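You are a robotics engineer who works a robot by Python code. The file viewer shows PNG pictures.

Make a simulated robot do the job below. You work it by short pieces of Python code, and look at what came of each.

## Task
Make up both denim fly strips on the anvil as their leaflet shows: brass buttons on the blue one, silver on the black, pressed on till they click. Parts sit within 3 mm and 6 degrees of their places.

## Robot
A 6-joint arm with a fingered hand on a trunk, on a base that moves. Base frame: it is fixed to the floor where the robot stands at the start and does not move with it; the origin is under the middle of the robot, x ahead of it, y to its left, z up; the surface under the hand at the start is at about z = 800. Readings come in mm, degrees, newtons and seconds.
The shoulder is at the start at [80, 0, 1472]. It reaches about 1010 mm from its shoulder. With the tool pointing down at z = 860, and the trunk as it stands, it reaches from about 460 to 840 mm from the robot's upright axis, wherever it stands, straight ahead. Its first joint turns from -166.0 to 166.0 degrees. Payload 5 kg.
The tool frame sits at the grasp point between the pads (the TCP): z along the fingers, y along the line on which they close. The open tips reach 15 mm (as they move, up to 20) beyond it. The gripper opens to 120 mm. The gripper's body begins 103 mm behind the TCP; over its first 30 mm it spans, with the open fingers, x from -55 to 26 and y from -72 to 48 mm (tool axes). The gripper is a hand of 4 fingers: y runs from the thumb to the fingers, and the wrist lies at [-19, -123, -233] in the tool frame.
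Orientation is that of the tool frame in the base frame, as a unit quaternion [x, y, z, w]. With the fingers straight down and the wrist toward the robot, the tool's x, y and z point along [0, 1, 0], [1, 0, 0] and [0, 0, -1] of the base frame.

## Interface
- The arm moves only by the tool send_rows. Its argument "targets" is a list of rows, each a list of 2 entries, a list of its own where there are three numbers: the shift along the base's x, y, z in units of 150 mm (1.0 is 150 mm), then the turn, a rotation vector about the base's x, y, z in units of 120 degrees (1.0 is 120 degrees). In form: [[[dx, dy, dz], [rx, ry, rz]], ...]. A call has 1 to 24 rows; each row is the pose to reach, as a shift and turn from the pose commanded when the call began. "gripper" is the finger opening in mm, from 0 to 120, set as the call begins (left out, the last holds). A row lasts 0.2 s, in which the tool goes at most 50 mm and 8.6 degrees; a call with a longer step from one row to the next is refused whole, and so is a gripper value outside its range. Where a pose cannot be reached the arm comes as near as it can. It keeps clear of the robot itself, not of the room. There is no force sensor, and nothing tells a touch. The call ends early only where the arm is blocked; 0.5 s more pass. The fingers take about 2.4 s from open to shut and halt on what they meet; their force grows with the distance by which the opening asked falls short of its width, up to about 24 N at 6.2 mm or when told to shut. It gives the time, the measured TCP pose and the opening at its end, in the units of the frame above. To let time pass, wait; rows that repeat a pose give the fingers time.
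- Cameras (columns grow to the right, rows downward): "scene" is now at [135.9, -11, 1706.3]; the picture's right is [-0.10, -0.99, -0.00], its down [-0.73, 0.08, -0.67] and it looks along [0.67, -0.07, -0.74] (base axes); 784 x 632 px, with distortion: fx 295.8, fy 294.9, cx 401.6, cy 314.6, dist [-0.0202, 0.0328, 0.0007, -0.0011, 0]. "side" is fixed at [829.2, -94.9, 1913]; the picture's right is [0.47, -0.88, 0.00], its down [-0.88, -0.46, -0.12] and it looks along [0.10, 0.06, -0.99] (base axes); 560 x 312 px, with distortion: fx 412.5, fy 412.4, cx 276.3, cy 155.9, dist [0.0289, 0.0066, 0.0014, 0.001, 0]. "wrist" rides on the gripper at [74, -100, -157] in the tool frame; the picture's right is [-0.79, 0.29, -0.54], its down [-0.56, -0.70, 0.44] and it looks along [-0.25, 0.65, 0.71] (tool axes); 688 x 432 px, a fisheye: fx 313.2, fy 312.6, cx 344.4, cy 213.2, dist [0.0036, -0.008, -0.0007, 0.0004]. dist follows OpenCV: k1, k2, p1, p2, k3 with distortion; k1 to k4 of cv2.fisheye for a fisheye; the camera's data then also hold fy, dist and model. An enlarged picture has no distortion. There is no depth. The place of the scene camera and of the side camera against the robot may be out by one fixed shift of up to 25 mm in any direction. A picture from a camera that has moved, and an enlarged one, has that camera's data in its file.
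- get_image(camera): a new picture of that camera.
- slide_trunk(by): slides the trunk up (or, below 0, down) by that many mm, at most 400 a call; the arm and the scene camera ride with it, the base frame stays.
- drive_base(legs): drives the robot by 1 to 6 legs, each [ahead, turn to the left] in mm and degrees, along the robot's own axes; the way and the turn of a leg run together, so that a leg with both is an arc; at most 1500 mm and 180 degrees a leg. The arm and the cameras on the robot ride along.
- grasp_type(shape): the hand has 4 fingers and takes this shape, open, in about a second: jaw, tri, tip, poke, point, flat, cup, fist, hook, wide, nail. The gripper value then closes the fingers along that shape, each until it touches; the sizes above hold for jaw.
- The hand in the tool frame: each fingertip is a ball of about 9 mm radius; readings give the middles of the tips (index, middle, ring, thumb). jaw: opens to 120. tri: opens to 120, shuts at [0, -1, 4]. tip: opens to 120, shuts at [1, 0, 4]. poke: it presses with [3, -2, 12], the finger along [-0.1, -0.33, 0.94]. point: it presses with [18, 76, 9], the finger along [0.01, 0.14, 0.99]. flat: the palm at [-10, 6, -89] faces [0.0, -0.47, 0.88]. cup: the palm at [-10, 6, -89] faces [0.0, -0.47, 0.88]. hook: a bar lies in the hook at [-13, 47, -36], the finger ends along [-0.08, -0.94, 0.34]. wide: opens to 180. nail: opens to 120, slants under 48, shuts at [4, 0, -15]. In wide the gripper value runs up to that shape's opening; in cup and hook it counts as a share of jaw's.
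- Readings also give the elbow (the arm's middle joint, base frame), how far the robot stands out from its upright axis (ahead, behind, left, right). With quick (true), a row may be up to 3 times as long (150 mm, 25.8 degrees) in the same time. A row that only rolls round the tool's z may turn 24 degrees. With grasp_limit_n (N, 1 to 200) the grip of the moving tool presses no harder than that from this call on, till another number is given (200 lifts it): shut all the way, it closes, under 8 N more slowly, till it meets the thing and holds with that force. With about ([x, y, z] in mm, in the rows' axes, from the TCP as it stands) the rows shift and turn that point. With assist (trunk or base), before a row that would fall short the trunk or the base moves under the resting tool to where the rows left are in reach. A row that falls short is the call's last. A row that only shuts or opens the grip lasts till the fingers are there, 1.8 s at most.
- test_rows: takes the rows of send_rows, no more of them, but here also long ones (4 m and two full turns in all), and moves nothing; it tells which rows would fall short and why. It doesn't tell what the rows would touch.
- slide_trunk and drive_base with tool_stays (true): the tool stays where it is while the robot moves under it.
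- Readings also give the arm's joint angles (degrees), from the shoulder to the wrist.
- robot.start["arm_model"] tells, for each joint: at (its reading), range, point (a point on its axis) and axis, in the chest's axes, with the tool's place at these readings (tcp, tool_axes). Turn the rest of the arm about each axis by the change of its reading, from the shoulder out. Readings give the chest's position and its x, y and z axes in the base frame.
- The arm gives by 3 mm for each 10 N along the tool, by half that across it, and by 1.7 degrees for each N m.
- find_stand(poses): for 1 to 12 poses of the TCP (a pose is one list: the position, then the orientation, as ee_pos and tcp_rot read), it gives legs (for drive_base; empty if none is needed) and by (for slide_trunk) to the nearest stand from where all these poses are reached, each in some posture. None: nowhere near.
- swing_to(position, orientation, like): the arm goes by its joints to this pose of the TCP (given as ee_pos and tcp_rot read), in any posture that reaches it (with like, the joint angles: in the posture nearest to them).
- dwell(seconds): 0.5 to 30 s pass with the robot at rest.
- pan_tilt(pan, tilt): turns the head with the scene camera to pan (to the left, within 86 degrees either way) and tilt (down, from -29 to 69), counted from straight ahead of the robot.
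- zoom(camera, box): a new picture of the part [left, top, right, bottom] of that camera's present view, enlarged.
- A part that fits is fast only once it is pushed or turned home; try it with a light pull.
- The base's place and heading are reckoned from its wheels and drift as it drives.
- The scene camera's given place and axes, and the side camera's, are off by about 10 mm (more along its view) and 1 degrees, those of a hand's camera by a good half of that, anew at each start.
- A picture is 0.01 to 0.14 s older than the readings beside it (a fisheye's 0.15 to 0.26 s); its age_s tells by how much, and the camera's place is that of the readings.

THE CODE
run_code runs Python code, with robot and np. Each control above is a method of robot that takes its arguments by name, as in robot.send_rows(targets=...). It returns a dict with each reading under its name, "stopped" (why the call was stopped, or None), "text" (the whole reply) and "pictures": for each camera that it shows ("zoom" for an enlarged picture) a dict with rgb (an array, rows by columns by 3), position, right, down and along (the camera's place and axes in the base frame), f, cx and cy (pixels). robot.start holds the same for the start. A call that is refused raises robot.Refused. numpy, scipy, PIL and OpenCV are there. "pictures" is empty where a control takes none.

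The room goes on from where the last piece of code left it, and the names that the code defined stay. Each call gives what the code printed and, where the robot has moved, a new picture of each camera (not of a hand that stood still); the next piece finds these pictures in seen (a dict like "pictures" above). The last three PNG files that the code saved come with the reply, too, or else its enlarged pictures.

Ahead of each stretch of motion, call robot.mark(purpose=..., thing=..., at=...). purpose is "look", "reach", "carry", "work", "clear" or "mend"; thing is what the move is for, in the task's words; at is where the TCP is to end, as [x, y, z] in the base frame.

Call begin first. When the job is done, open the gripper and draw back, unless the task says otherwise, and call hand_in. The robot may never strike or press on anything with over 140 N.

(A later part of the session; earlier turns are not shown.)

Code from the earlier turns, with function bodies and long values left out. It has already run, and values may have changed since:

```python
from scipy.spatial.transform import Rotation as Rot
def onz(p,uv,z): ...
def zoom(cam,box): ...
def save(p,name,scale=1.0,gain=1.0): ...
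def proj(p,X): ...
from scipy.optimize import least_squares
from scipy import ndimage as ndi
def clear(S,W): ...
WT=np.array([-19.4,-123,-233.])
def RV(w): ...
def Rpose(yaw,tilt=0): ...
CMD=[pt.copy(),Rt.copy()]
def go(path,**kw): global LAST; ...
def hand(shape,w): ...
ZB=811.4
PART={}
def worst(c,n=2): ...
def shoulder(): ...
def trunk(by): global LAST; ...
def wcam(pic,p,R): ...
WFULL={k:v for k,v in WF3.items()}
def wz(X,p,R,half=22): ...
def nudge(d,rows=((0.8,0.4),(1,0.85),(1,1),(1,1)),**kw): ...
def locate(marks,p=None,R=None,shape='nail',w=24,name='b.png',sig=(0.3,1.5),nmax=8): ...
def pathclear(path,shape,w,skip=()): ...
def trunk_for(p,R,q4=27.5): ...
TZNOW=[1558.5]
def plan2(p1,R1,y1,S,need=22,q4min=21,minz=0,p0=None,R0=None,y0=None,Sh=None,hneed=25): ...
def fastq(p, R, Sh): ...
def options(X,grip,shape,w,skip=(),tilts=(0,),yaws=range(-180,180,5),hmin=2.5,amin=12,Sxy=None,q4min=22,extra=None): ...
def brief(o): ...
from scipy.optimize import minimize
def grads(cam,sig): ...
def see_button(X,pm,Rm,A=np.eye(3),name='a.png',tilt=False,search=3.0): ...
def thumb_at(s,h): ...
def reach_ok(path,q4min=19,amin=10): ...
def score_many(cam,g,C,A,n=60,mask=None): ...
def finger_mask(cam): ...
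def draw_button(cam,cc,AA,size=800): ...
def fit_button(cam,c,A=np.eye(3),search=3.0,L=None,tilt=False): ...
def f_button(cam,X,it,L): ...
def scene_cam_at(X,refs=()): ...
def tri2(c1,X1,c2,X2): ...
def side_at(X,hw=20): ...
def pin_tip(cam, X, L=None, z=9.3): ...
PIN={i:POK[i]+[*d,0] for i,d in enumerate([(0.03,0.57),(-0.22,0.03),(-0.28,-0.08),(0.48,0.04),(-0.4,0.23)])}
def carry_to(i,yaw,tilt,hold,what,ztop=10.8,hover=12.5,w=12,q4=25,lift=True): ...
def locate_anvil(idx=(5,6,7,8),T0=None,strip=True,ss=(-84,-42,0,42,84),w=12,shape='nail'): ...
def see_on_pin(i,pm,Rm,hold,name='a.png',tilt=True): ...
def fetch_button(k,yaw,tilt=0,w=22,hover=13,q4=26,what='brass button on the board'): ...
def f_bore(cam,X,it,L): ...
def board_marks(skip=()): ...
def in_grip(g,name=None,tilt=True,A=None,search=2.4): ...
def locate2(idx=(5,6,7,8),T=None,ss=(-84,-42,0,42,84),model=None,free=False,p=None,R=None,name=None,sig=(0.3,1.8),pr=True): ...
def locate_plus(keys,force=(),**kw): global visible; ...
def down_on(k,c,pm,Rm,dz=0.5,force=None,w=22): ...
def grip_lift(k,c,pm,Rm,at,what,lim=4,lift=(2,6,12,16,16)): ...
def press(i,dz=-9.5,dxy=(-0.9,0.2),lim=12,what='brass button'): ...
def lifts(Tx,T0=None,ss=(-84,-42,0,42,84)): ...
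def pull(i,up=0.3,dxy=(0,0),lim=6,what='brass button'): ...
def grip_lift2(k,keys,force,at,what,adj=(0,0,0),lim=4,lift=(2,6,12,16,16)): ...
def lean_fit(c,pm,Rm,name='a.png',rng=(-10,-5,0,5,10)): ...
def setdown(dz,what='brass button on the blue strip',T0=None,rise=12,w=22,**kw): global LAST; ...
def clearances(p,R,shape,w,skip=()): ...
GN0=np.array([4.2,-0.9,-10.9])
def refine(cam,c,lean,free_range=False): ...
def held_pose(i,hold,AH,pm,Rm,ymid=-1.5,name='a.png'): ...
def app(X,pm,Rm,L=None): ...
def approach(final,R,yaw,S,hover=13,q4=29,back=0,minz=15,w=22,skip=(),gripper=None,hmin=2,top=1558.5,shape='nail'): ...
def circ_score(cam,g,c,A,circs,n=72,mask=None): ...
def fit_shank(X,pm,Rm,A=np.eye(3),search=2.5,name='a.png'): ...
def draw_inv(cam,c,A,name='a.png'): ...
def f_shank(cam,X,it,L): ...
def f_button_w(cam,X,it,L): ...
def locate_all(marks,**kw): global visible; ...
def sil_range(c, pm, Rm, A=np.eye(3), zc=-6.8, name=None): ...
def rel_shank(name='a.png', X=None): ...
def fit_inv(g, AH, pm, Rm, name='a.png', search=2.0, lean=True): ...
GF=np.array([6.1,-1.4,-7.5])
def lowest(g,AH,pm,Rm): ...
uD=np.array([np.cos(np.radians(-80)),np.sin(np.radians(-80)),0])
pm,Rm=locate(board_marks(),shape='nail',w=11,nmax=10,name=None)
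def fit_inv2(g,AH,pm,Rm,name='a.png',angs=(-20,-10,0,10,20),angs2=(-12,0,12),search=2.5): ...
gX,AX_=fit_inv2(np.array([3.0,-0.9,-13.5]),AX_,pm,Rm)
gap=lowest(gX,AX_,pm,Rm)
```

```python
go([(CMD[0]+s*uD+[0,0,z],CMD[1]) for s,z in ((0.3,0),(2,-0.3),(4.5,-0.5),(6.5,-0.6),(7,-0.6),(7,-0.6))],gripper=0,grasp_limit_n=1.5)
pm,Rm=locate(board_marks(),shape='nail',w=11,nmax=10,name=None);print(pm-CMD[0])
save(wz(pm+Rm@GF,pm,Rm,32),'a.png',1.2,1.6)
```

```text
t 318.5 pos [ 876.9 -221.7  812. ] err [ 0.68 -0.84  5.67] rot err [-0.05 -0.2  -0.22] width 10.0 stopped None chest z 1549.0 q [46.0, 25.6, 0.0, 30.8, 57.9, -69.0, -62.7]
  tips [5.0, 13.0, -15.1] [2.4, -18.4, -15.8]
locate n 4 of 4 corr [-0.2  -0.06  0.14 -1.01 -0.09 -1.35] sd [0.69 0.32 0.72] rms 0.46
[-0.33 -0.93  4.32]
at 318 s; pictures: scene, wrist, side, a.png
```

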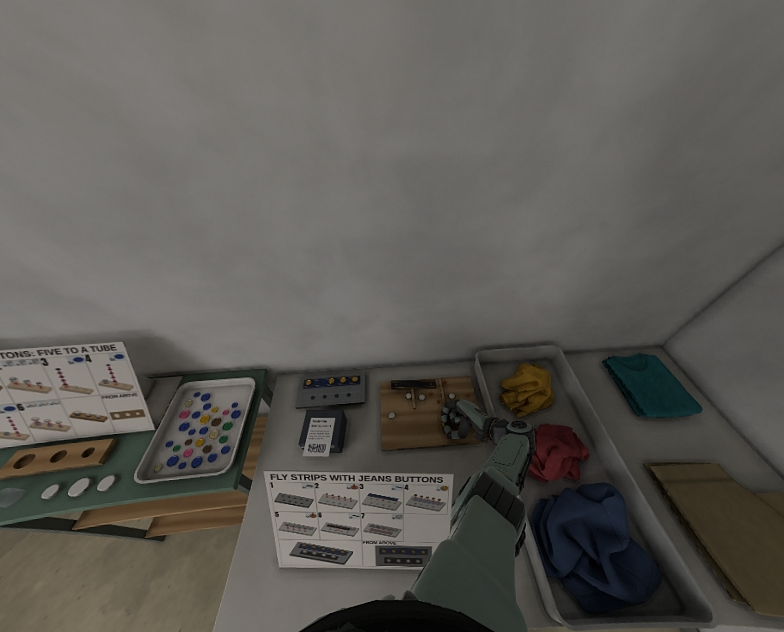

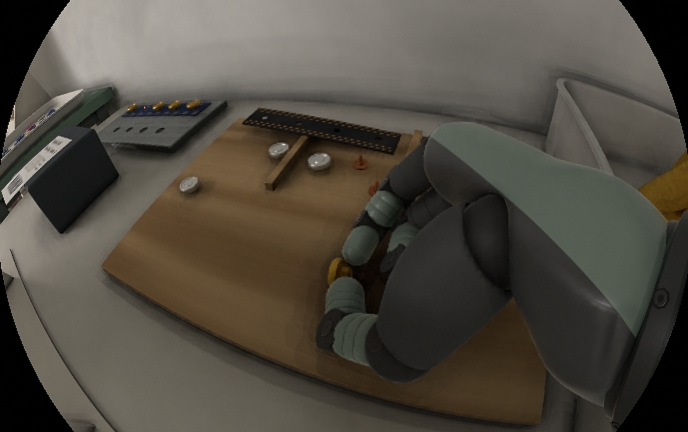

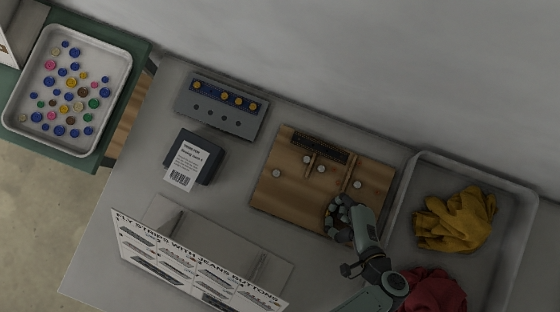

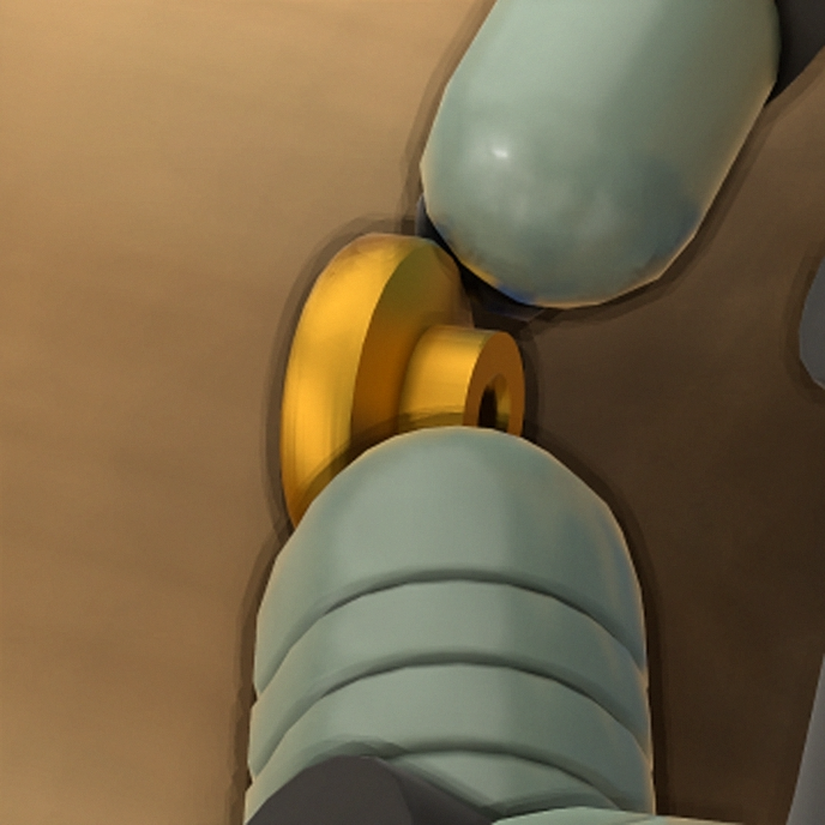

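```python
print(worst(clearances(pm,Rm,'nail',11),3),'| open',worst(clearances(pm,Rm,'nail',22),3),'| +6',worst(clearances(pm+6*uD,Rm,'nail',22),3))
pic=wz(pm+Rm@GF,pm,Rm,32);cam=wcam(pic,pm,Rm);k=825/pic['rgb'].shape[1]
# hand-read edge points (in the saved picture): shank end, and the cap's lower edge
E1=np.array([(465,420),(467,390),(473,362),(484,340),(500,330),(513,338),(522,365),(524,400),(523,428)])/k
E2=np.array([(352,440),(354,390),(362,340),(377,298),(398,263),(425,243)])/k
def mk(x):
    n=np.array([x[2],x[3],-np.sqrt(1-x[2]**2-x[3]**2)]);A=Rot.align_vectors([Rm@n],[[0,0,1.]])[0].as_matrix();m=pm+Rm@[x[0],-1.4,x[1]];return m+6.8*A[:,2],A
def dist(cam,c,A,r,z,E):
    th=np.radians(np.arange(0,360,0.5));uv=proj(cam,c+np.c_[r*np.cos(th),r*np.sin(th),z+0*th]@A.T);return np.linalg.norm(uv[None]-E[:,None],axis=2).min(1)
f=least_squares(lambda x:np.r_[dist(cam,*mk(x),5,0,E1),dist(cam,*mk(x),9.9,x[4],E2),(x[4]+4.8)*5],[6.1,-7.5,-0.64,0,-4.8],diff_step=1e-2,x_scale=[1,1,.1,.1,1])
c,A=mk(f.x);draw_inv(cam,c,A);print(f.x,np.abs(f.fun).max());gX,AX_=(c-pm)@Rm,Rm.T@A;lowest(gX,AX_,pm,Rm);print(A[:,2])
S_=hand('nail',11);P=S_[:,:3]@Rm.T+pm;print(np.sort(P[:,2]-S_[:,3]-ZB)[:4])
```

```text
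tub 13 rib2 17 T8 35 | open tub 13 rib2 14 T8 31 | +6 tub 8 rib2 14 S3 33
[ 6.49 -5.48 -0.61  0.03 -4.79] 1.6294634211242143
theta 102.6 lowest above board -2.62 cap centre [ 874.22 -220.57  819.01]
[ 0.19 -0.96  0.22]
[3.56 3.56 3.93 4.31]
at 318 s; pictures: a.png
```

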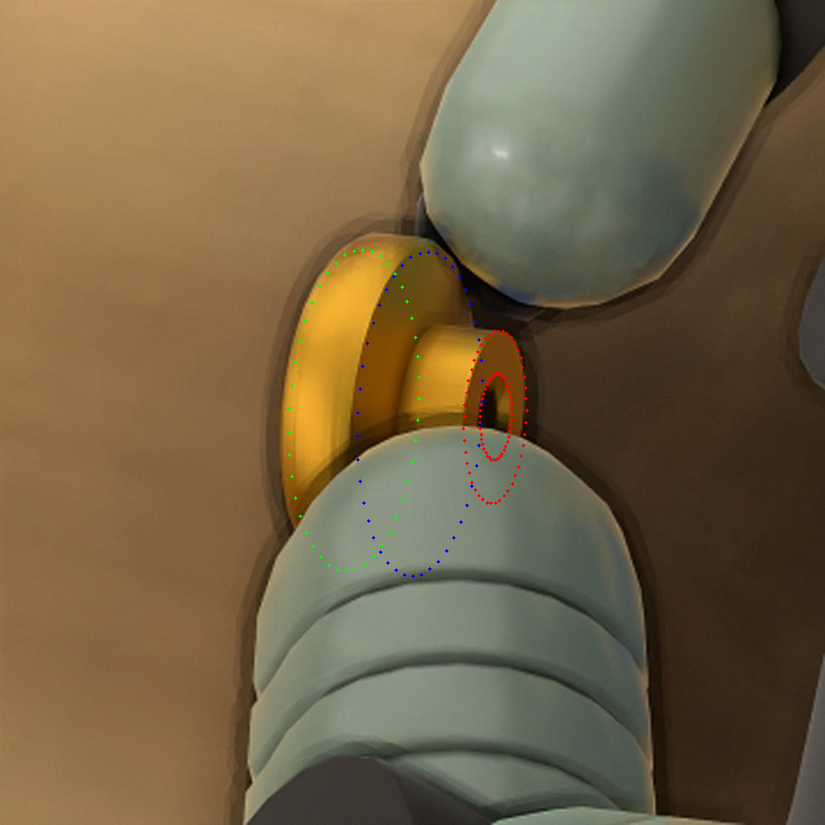

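```python
go([(CMD[0]+s*uD+[0,0,z],CMD[1]) for s,z in ((0.4,-1.2),(2,-1.8),(4,-2.0),(5,-2.0),(5,-2.0))],gripper=0,grasp_limit_n=1.0)
pm,Rm=locate(board_marks(),shape='nail',w=11,nmax=10,name=None);print(pm-CMD[0])
save(wz(pm+Rm@GF,pm,Rm,32),'a.png',1.2,1.6)
```

```text
t 319.7 pos [ 878.1 -228.7  810. ] err [ 1.01 -2.92  5.67] rot err [-0.66 -0.87  0.07] width 9.3 stopped None chest z 1548.3 q [46.4, 27.5, 0.0, 27.0, 58.5, -67.9, -65.4]
  tips [5.2, 12.4, -13.9] [3.4, -17.9, -16.1]
locate n 4 of 5 corr [ 0.03  0.   -0.05 -0.08  1.78 -0.37] sd [0.61 0.29 0.62] rms 0.41
[ 0.94 -1.13  5.29]
at 320 s; pictures: scene, wrist, side, a.png
```

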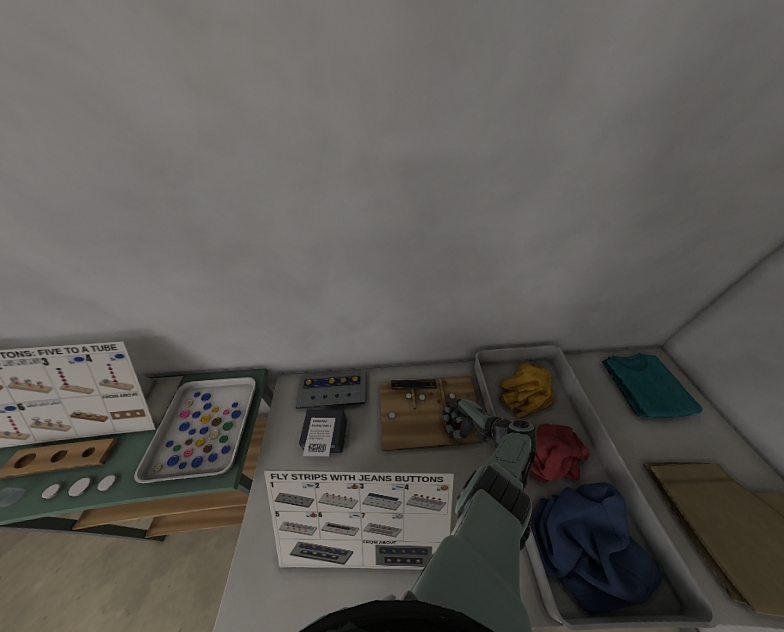

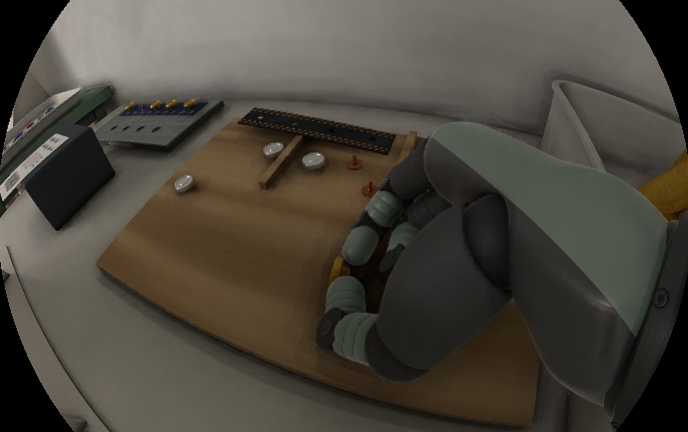

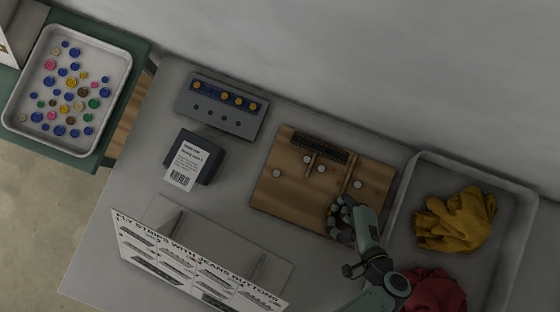

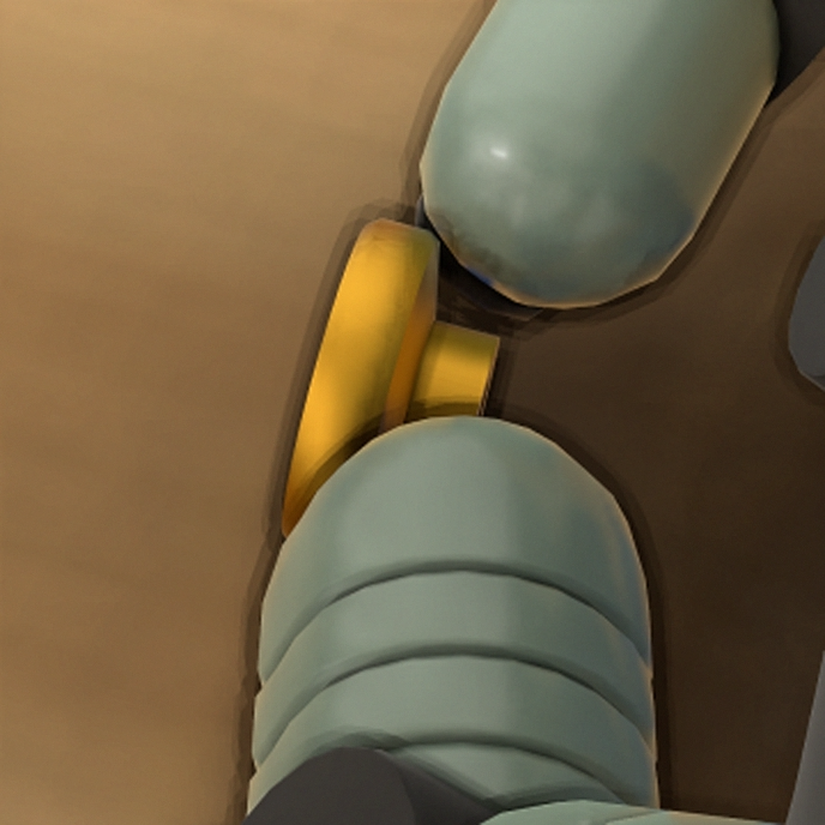

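```python
go([(CMD[0]+[0,0,z],CMD[1]) for z in (0,1.5,4,4)],gripper=22,grasp_limit_n=4)
pm,Rm=locate(board_marks(),shape='nail',w=22,nmax=10,name=None);print(pm-CMD[0])
save(wz(pm+Rm@GF-[0,3,6],pm,Rm,40),'a.png',1.2,1.6)
```

```text
t 321.5 pos [ 879.8 -229.2  812.6] err [ 2.71 -3.42  4.27] rot err [-0.48 -0.25 -0.4 ] width 21.4 stopped None chest z 1549.1 q [46.4, 26.0, 0.0, 30.5, 57.7, -69.0, -63.0]
  tips [3.9, 20.4, -13.1] [3.4, -22.0, -15.8]
locate n 4 of 4 corr [-0.26 -0.26  0.26 -2.15  0.63 -1.69] sd [0.89 0.34 0.9 ] rms 0.54
[ 0.56 -2.78  2.58]
at 322 s; pictures: scene, wrist, side, a.png
```

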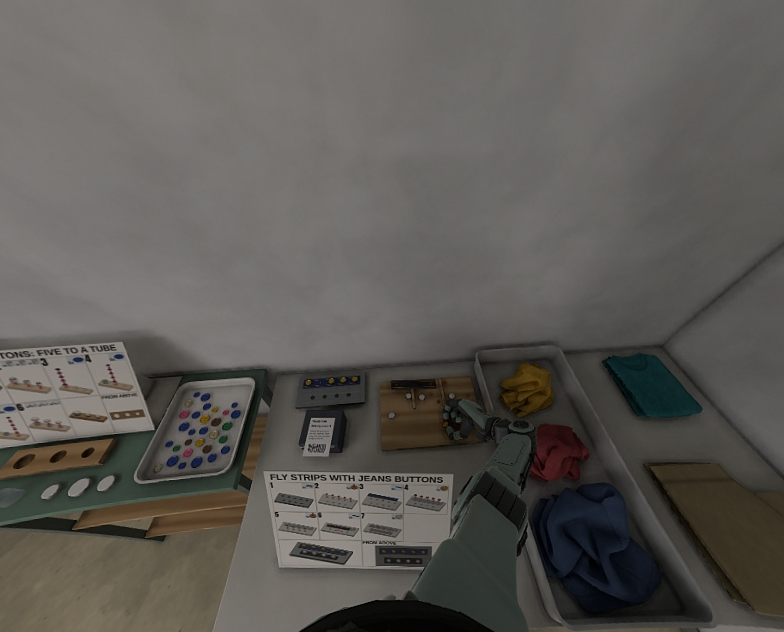

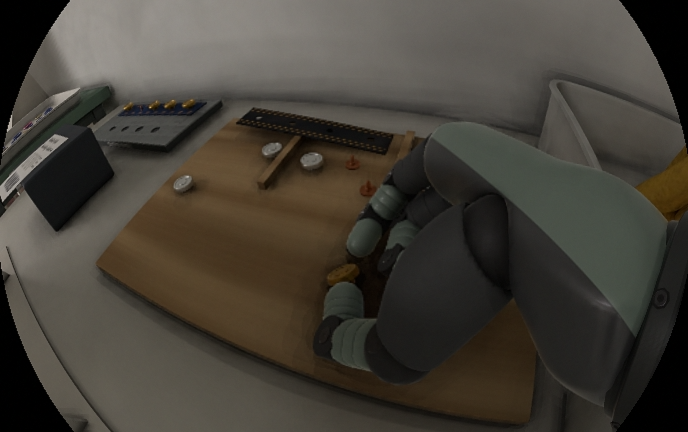

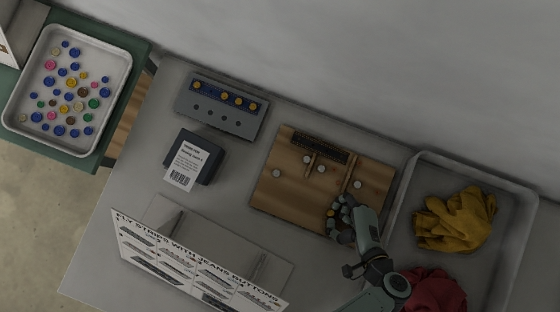

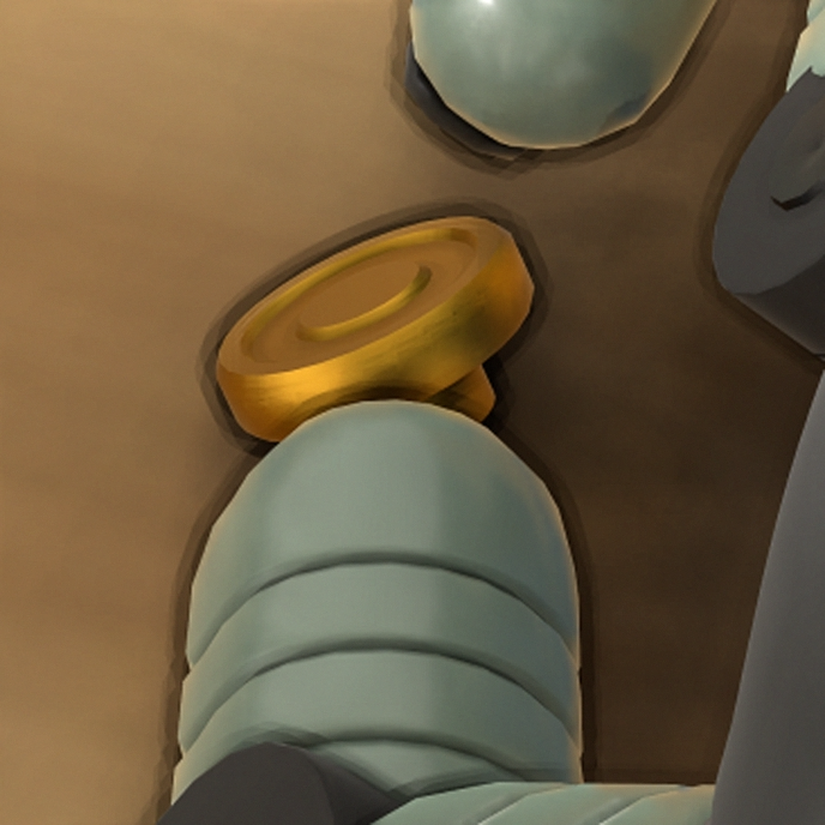

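```python
Xc=pm+Rm@GF-[0,3,6];pic=wz(Xc,pm,Rm,40);cam=wcam(pic,pm,Rm);k=825/pic['rgb'].shape[1]
E1=np.array([(224,358),(250,320),(300,281),(360,247),(420,224),(468,218),(499,230),(496,255),(460,290),(400,330),(330,358),(270,373),(232,372)])/k
def rest(x,al=None):
    al=np.radians(x[3] if al is None else al);az=np.radians(x[2]);n=np.array([np.sin(al)*np.cos(az),np.sin(al)*np.sin(az),np.cos(al)])
    A=Rot.align_vectors([n],[[0,0,1.]])[0].as_matrix();return np.array([x[0],x[1],ZB+5*np.sin(al)+9*np.cos(al)]),A
c0=onz(cam,np.array([[360,296]])/k,ZB+10)[0];out=[]
for az in range(0,360,45):
    f=least_squares(lambda x:dist(cam,*rest(x),9.5,0,E1),[c0[0],c0[1],az,42],diff_step=None,x_scale=[1,1,10,10],jac='3-point');out.append((f.cost,*f.x))
for o_ in sorted(out)[:4]: print(np.round(o_,1))
cR,AR=rest(sorted(out)[0][1:]);save(draw_button(cam,cR,AR,700),'a.png',1)
sp=zoom('side',[315,198,347,230]);save(sp,'b.png',2,1.8)
```

```text
[  11.7  881.5 -225.9  239.6  319.1]
[  15.5  881.8 -225.7  230.6  104.8]
[  25.1  877.8 -228.3  419.2   42. ]
[  25.1  877.8 -228.3   59.2   42. ]
at 322 s; pictures: a.png, b.png
```

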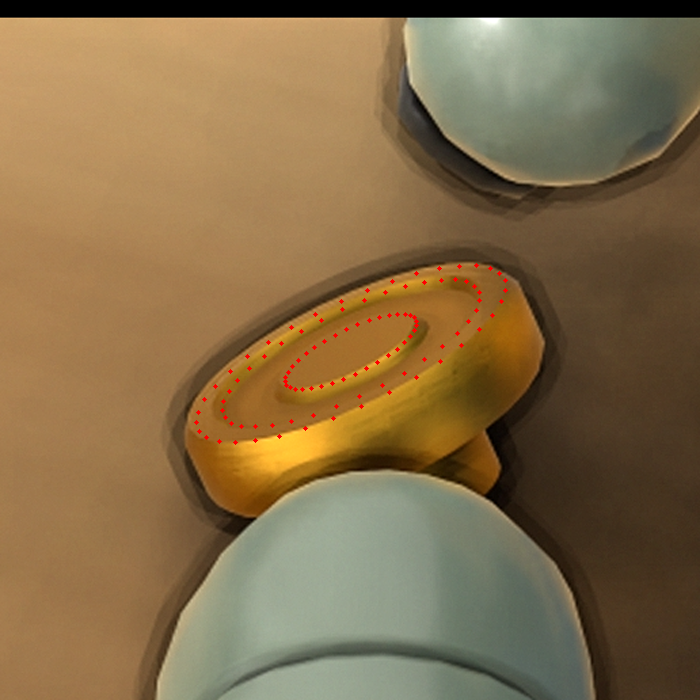

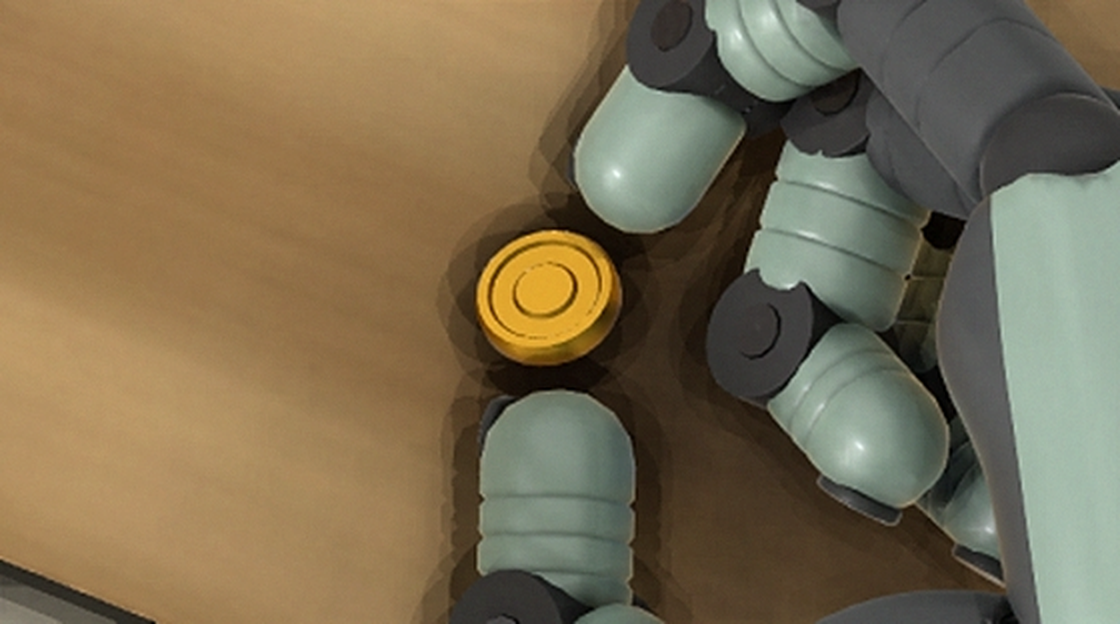

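```python
xR=np.array([877.8,-228.3,59.2,42.]);cR,AR=rest(xR)
sc=side_at(cR);L=[];cS,s=fit_button(sc,cR,AR,search=3,L=L,tilt=True);print('side',cS-cR,s);save(L[0],'b.png',1)
for yaw,t in ((-31,-42),(-31,-36),(-31,-30),(-40,-42),(-22,-42),(149,42),(149,35)):
    R=Rpose(yaw,t);f=cR-R@GN0;zt=trunk_for(f,R,26);Sh=np.array([*shoulder()[:2],zt]);S_=hand('nail',22);P=S_[:,:3]@R.T+f
    print(yaw,t,'axis dot %.3f'%(-R[:,2]@AR[:,2]),worst(clearances(f,R,'nail',22),3),round(zt),np.round(clear(Sh,f+R@WT)[:2]),np.round(clear(Sh,f-12*R[:,2]+R@WT)[:2]),'low',np.sort(P[:,2]-S_[:,3]-ZB)[:2].round(1),np.round(fastq(f,R,Sh)))
```

```text
free lean: shift [-0.03 -0.04] axis leans to x 18.9 y 31.9 deg score 0.89 -> 0.93
side [ 0.07 -0.01  0.  ] 0.8915874898781027
-31 -42 axis dot 1.000 rib2 15 T8 29 S3 33 1558 [-42.  52.] [-37.  54.] low [4.3 5. ] [ 52. -58. -69.  48.]
-31 -36 axis dot 0.995 rib2 17 T8 32 S3 35 1558 [-45.  59.] [-41.  61.] low [4.8 5.3] [ 59. -54. -66.  46.]
-31 -30 axis dot 0.978 rib2 19 T8 36 S3 36 1558 [-48.  65.] [-43.  67.] low [5.2 5.5] [ 65. -49. -63.  44.]
-40 -42 axis dot 0.994 rib2 19 S3 32 T8 36 1558 [-19.  44.] [-15.  45.] low [4.3 5. ] [ 44. -57. -74.  55.]
-22 -42 axis dot 0.995 rib2 13 T8 23 S3 37 1558 [-50.  59.] [-51.  61.] low [4.3 5. ] [ 59. -59. -63.  41.]
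149 42 axis dot 1.000 rib2 6 wall 7 T8 22 1323 [-3. 26.] [-1. 27.] low [0.9 0.9] [  26.  -14. -128. -141.]
149 35 axis dot 0.993 rib2 7 wall 19 T8 27 1358 [21. 26.] [19. 28.] low [5.1 5.3] [  26.  -10. -123. -143.]
at 322 s; pictures: b.png
```

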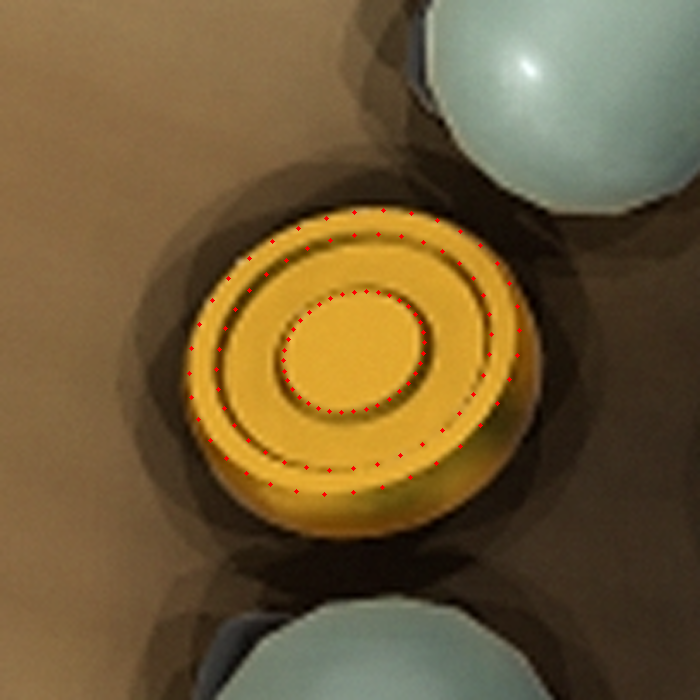

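```python
aS=np.array([np.cos(np.radians(59.2)),np.sin(np.radians(59.2)),0]);lS=np.cross([0,0,1.],aS);BALL=np.array([4,20.3,-15.]);OFF=np.array([0,-1.0,3.0]);R=CMD[1]
def at_s(s,h=11.0):
    p=cR+aS*s-3*lS-R@BALL;p[2]=ZB+h-5.0;return p-OFF
p0=CMD[0].copy();pa=at_s(11)
path=[(np.r_[p0[:2]+[-0.5,0.8],pa[2]-1.5],R),(p0+(pa-p0)*[0.45,0.6,1],R),(p0+(pa-p0)*[0.9,1,1],R),(at_s(9),R),(at_s(5),R),(at_s(1),R),(at_s(-3),R),(at_s(-5.5),R),(at_s(-6,14),R),(at_s(-6,18),R),(at_s(-6,18),R)]
for p_,R_ in path:
    S_=hand('nail',22);P=S_[:,:3]@R_.T+p_+OFF;q=(P-cR)@AR;dd=np.stack([np.hypot(q[:,0],q[:,1])-10,np.abs(q[:,2]+2.25)-2.25],1);D=np.linalg.norm(np.maximum(dd,0),axis=1)+np.minimum(dd.max(1),0)-S_[:,3]
    print(p_.round(1),'index %.1f thumb %.1f'%(D[:4].min(),D[S_[:,1]<-12].min()),worst(clearances(p_+OFF,R_,'nail',22),2))
print(reach_ok(path))
```

```text
[ 876.6 -225.   812.9] index 6.2 thumb 3.7 tub 13 rib2 17
[ 871.6 -220.2  814.4] index 6.6 thumb 7.7 tub 18 rib2 22
[ 866.1 -216.4  814.4] index 6.8 thumb 12.5 tub 21 rib2 25
[ 863.9 -218.2  814.4] index 5.1 thumb 14.5 tub 20 rib2 27
[ 861.8 -221.6  814.4] index 2.4 thumb 16.5 tub 17 rib2 29
[ 859.8 -225.   814.4] index -0.3 thumb 18.8 tub 15 rib2 30
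[ 857.7 -228.5  814.4] index -3.0 thumb 21.5 tub 13 rib2 32
[ 856.4 -230.6  814.4] index -4.4 thumb 23.2 tub 12 rib2 33
[ 856.2 -231.   817.4] index -1.6 thumb 24.6 tub 14 rib2 36
[ 856.2 -231.   821.4] index 2.3 thumb 26.3 tub 16 rib2 39
[ 856.2 -231.   821.4] index 2.3 thumb 26.3 tub 16 rib2 39
reach: arm 31 q4 30..41 True
True
at 322 s; pictures: none, as the robot has not moved
```

```python
robot.mark(purpose='mend',thing='stand the brass button up on its shank',at=(path[-1][0]+OFF).tolist())
go(path)
pm,Rm=locate(board_marks(),shape='nail',w=22,nmax=10,name=None);print(pm-CMD[0])
X=np.array([*(cR-7.3*aS)[:2],ZB+9]);save(wz(X,pm,Rm,45),'a.png',1.2,1.6)
save(side_at(X),'b.png',1.5,1.6)
```

```text
t 323.8 pos [ 856.9 -232.   824.6] err [ 0.73 -0.96  3.2 ] rot err [ 0.18  0.08 -0.22] width 21.4 stopped None chest z 1549.3 q [48.5, 20.4, 0.0, 42.5, 55.1, -74.6, -58.0]
  tips [3.9, 20.4, -13.1] [3.4, -22.0, -15.8]
locate n 4 of 4 corr [-0.04  0.01  0.11 -2.16  0.24 -1.96] sd [0.72 0.39 0.75] rms 0.37
[-1.43 -0.72  1.24]
at 324 s; pictures: scene, wrist, side, a.png, b.png
```

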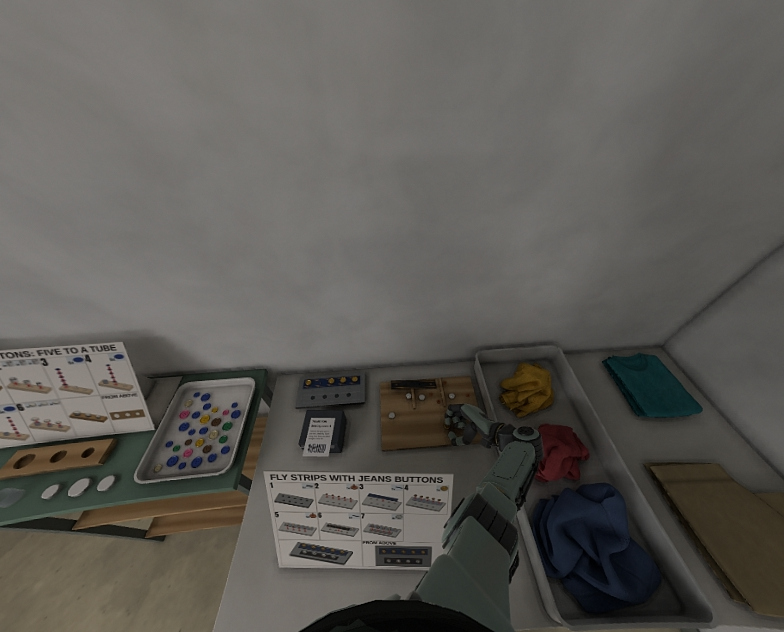

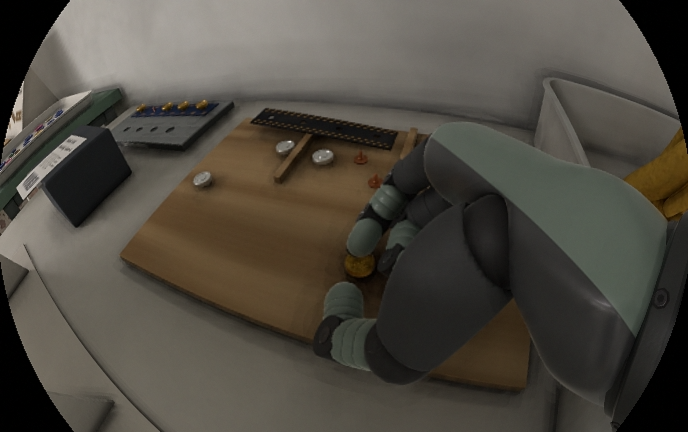

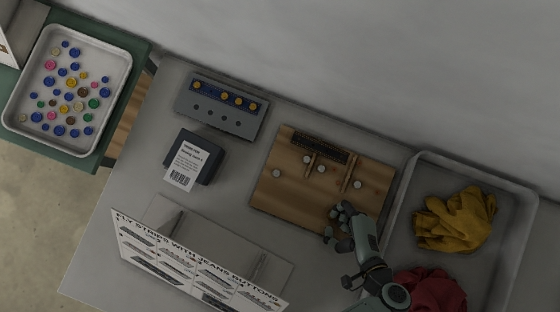

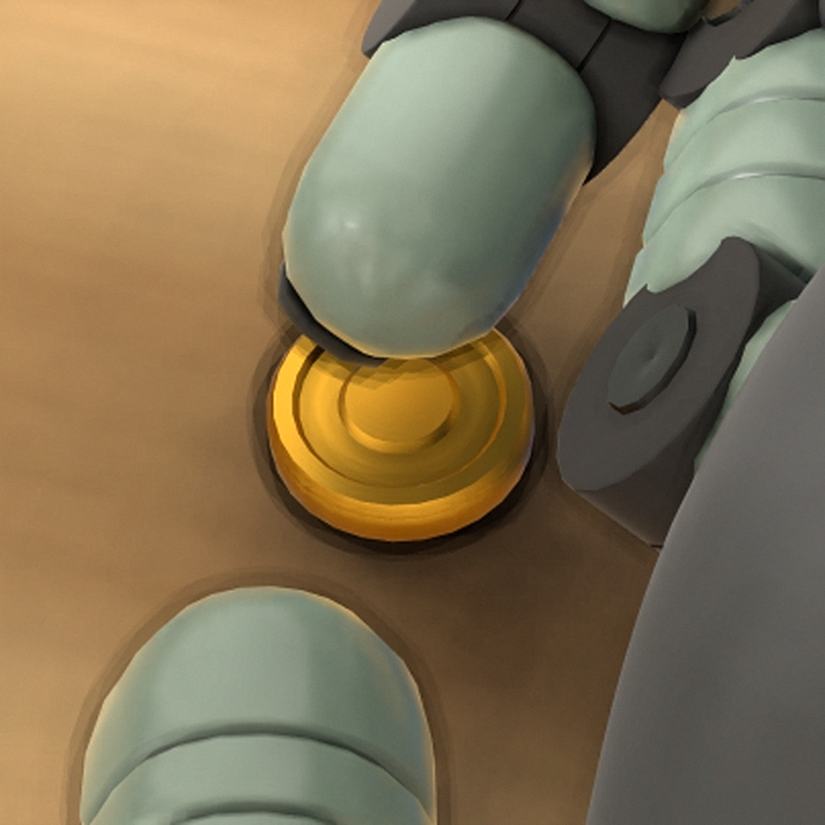

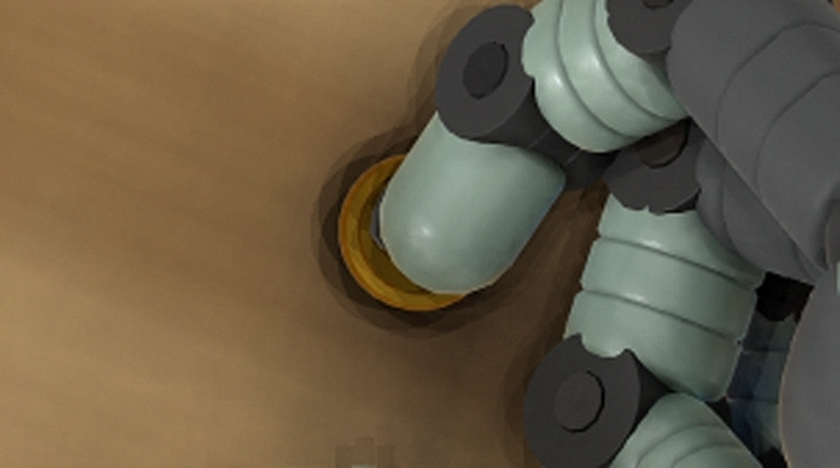

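```python
c=see_button(X,pm,Rm,tilt=True);PART['B1']=np.array([*c[:2],ZB])
print(brief(options(c,GN0,'nail',22,('B1',),tilts=(0,),yaws=range(-180,180,10))))
S=hand('nail',22)
for yaw in (75,85,95,-130):
    R=Rpose(yaw,0);final=c-R@GN0;hp=final+[0,0,13];zt=trunk_for(hp,R,31);up=1558.5-TZNOW[0];drop=max(1558.5-zt,0);Sh=np.array([*shoulder()[:2],1558.5])
    try:
        path=plan2(hp+[0,0,drop],R,yaw,S,minz=15,need=15,p0=CMD[0]+[0,0,up],Sh=Sh);print(yaw,len(path),drop,pathclear(path,'nail',22))
        R1=Rpose(-33,0);f1=PIN[1]+[0,0,11.2]-R1@GN0;zt1=trunk_for(f1+[0,0,10],R1,31)
        p2=plan2(f1+[0,0,10+1558.5-zt1],R1,-33,S,minz=15,need=15,p0=hp+[0,0,drop+3],R0=R,y0=yaw,Sh=Sh);print('   carry',len(p2),pathclear(p2,'nail',12,('B1',)))
    except Exception as e: print(yaw,'fail',e)
```

```text
free lean: shift [0.01 0.09] axis leans to x -0.6 y 1.9 deg score 0.63 -> 0.64
button - expected [-0.01  0.55  0.  ] in tool [-5.66 18.64 -1.88] score 0.63

   tilt 0: -170(rib216 a62 z1508) -160(rib219 a69 z1524) -150(rib225 a71 z1540) -140(rib232 a73 z1558) -130(rib239 a38 z1558) -120(rib247 a14 z1558) 70(rib234 a20 z1558) 80(rib236 a39 z1558) 90(rib237 a49 z1548) 100(rib238 a68 z1540) 110(rib239 a46 z1516) 120(rib242 a58 z1508) 130(rib234 a44 z1492) 140(rib227 a43 z1484) 150(rib221 a53 z1484)
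plan (dx,dz,dyaw,pw) (0, 15, 0, 1) short by 0 arm 26 hand 22 q4 41 q6 83
75 12 0.0 (11, 'B1', 11.1)
plan (dx,dz,dyaw,pw) (0, 15, 45, 1) short by 0 arm 16 hand 17 q4 31 q6 85
   carry 20 (19, 'wall', 9.7)
plan (dx,dz,dyaw,pw) (0, 15, 0, 1) short by 0 arm 41 hand 22 q4 37 q6 84
85 13 0.0 (12, 'B1', 11.1)
plan (dx,dz,dyaw,pw) (0, 15, 45, 1) short by 0 arm 18 hand 17 q4 31 q6 88
   carry 21 (20, 'wall', 9.7)
plan (dx,dz,dyaw,pw) (0, 15, 0, 1) short by 0 arm 43 hand 22 q4 31 q6 87
95 14 7.9843300657939835 (13, 'B1', 18.5)
plan (dx,dz,dyaw,pw) (0, 75, 0, 1) short by 0 arm 17 hand 17 q4 31 q6 91
   carry 18 (17, 'wall', 9.7)
plan (dx,dz,dyaw,pw) (70, 130, 20, 3) short by -1 arm 14 hand 22 q4 41 q6 96
-130 21 0.0 (20, 'B1', 11.1)
plan (dx,dz,dyaw,pw) (0, 15, 0, 1) short by 0 arm 25 hand 17 q4 31 q6 97
   carry 14 (13, 'wall', 9.7)
at 324 s; pictures: a.png
```

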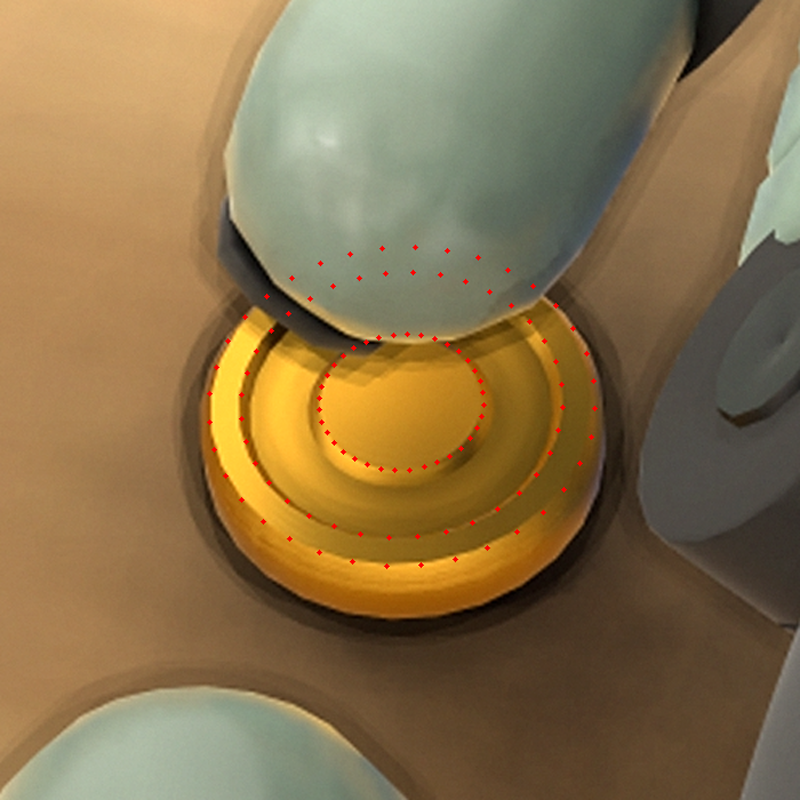

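```python
GN=GN0;R=Rpose(80,0);final=c-R@GN0
robot.mark(purpose='reach',thing='brass button on the board',at=final.tolist())
approach(final,R,80,S,hover=10,q4=31,w=22)
pm,Rm=locate_plus(None,force=(),shape='nail',w=22,nmax=12)
c=see_button(PART['B1']+[0,0,9],pm,Rm);print(pm-CMD[0],'to go',(c-Rm@GN)-pm)
```

```text
plan (dx,dz,dyaw,pw) (0, 15, 0, 1) short by 0 arm 34 hand 22 q4 40 q6 83
rows 13 arm 34 q4 40 (11, 'B1', 8.5) hover arm (array(34.81), np.float64(39.916980105350575)) drop 0 final B1 1 rib2 36 T8 42
trunk 10.0 pos [855.8, -231.9, 836.6] err [-0.37 -0.86  5.2 ] chest z 1557.9 q [48.5, 20.2, 0.0, 43.0, 55.0, -74.8, -57.6] None
(13, 33.0, [205, 202, 200, 193, 187, 182, 180, 180, 182, 186, 189, 191, 191], 27)
t 327.3 pos [ 877.7 -235.1  823.8] err [-0.64 -1.24  4.3 ] rot err [ 0.13  0.22 -0.33] width 21.5 stopped None chest z 1557.8 q [35.8, 27.4, 0.0, 41.7, 35.3, -83.6, -116.1]
  tips [3.9, 20.4, -13.1] [3.4, -22.0, -15.8]
locate n 1 of 1 corr [-0.05  0.   -0.13  1.01 -0.63 -0.4 ] sd [1.1  1.45 1.05] rms 0.04
button - expected [ 0.48 -0.07  0.  ] in tool [4.4  0.86 3.02] score 0.60
[ 0.37 -1.87  3.9 ] to go [  0.07   1.79 -13.92]
at 327 s; pictures: scene, wrist, side, a.png
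```

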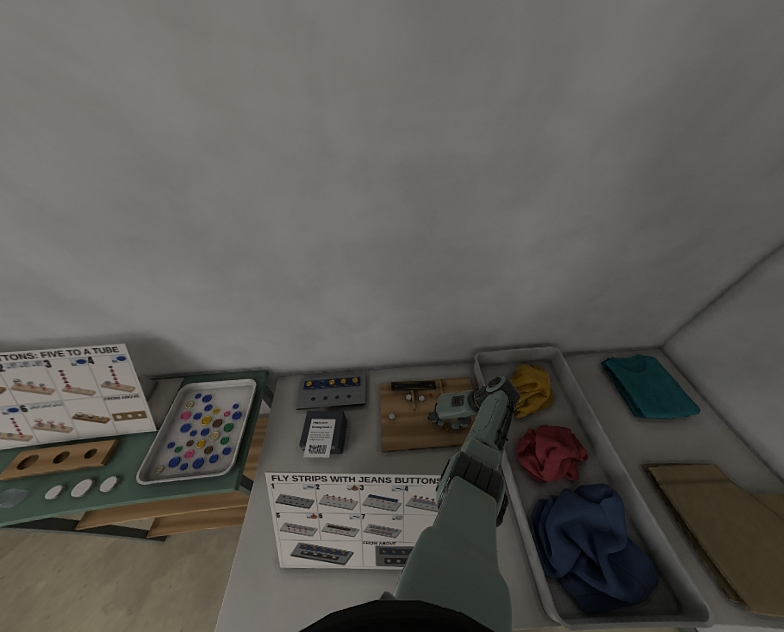

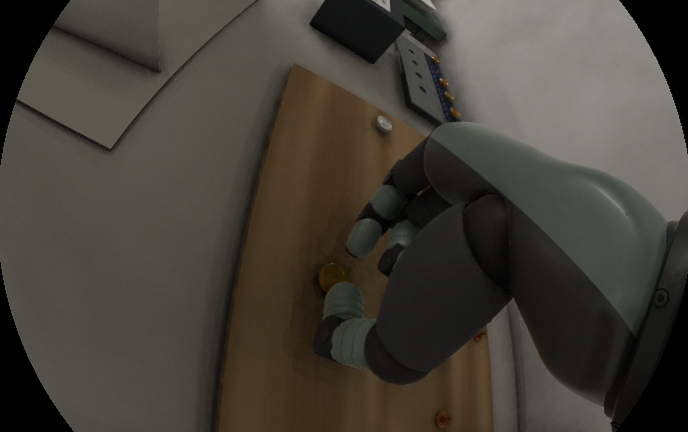

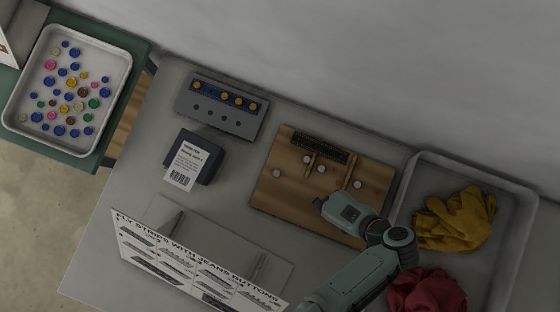

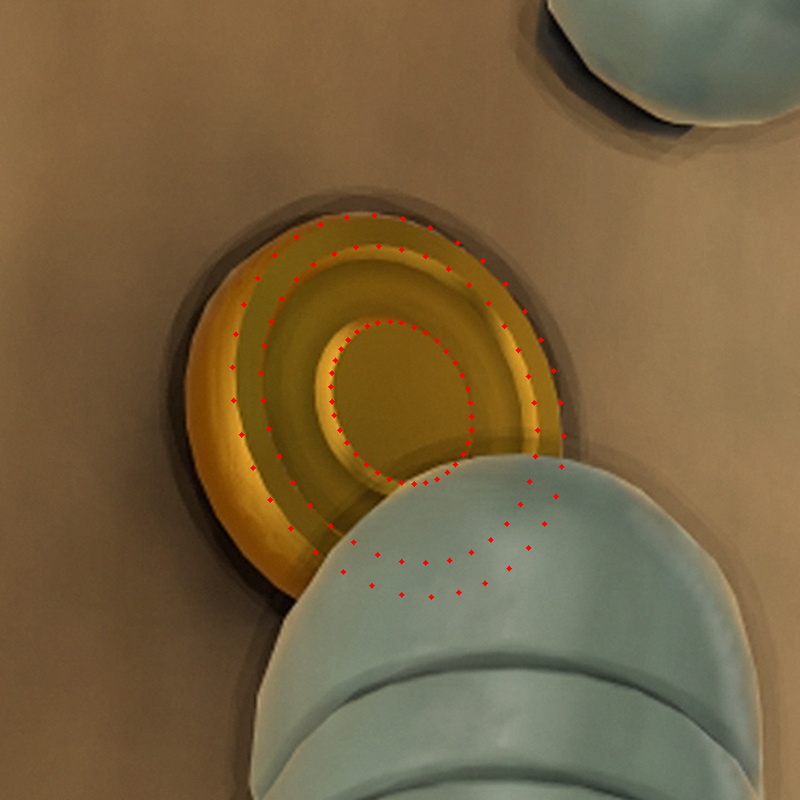

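```python
pm,Rm=locate_plus(['S0'],force=('T5',),shape='nail',w=22,nmax=12)
c=see_button(PART['B1']+[0,0,9],pm,Rm);print(pm-CMD[0],'to go',(c-Rm@GN)-pm)
pm,Rm=locate_plus(['S0'],force=('T5','B1'),shape='nail',w=22,nmax=12)
c=see_button(PART['B1']+[0,0,9],pm,Rm);print(pm-CMD[0],'to go',(c-Rm@GN)-pm)
d=(c-Rm@GN)-pm
if -16<d[2]<-11:
    nudge([d[0],d[1],d[2]+4],rows=((0.8,0.35),(1,0.75),(1,1),(1,1),(1,1)))
    pm,Rm=locate_plus(['S0'],force=('T5','B1'),shape='nail',w=22,nmax=12)
    c=see_button(PART['B1']+[0,0,9],pm,Rm);print(pm-CMD[0],'to go',(c-Rm@GN)-pm)
```

```text
Traceback (most recent call last):
  File "code176", line 9, in locate_plus
    try: return locate(board_marks(skip=[k for k in PART if k not in keys and k not in force]) if keys is not None else board_marks(),**kw)
                ~~~~~~^^^^^^^^^^^^^^^^^^^^^^^^^^^^^^^^^^^^^^^^^^^^^^^^^^^^^^^^^^^^^^^^^^^^^^^^^^^^^^^^^^^^^^^^^^^^^^^^^^^^^^^^^^^^^^^^^^^^^
  File "code64", line 36, in locate
    u=proj(wcam(q,p,R),X)[0]
           ~~~~^^^^^^^
  File "code50", line 2, in wcam
    q=wtool(pic);q['position']=R@q['position']+p
  File "code36", line 4, in wtool
    q=dict(p);q['position']=pn+Rn@m[3:];q['right'],q['down'],q['along']=(Rn@RV(m[:3])).T;return q
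TypeError: 'NoneType' object is not iterable
at 327 s; pictures: none, as the robot has not moved
```

```python
def wz(X,p,R,half=22):
    u=proj(wcam(WFULL,p,R),X)[0]
    if not(8<u[0]<680 and 8<u[1]<425): return None
    return zoom('wrist',[max(u[0]-half,0),max(u[1]-half,0),min(u[0]+half,688),min(u[1]+half,432)])
pm,Rm=locate_plus(['S0'],force=('T5',),shape='nail',w=22,nmax=12)
c=see_button(PART['B1']+[0,0,9],pm,Rm);print(pm-CMD[0],'to go',(c-Rm@GN)-pm)
pm,Rm=locate_plus(['S0'],force=('T5','B1'),shape='nail',w=22,nmax=12)
c=see_button(PART['B1']+[0,0,9],pm,Rm);print(pm-CMD[0],'to go',(c-Rm@GN)-pm)
```

```text
locate n 2 of 2 corr [ 0.    0.03 -0.2   0.85 -0.53 -0.6 ] sd [0.61 0.49 0.56] rms 0.04
button - expected [ 0.29 -0.07  0.  ] in tool [4.4  0.74 2.83] score 0.60
[ 0.2  -1.77  3.7 ] to go [  0.04   1.68 -13.72]
locate n 3 of 3 corr [-0.02 -0.09 -0.26  0.65 -0.42 -0.65] sd [0.16 0.14 0.28] rms 0.09
button - expected [0.05 0.02 0.  ] in tool [4.44 0.72 2.77] score 0.60
[ 0.   -1.66  3.65] to go [  0.03   1.66 -13.66]
at 327 s; pictures: b.png, a.png
```

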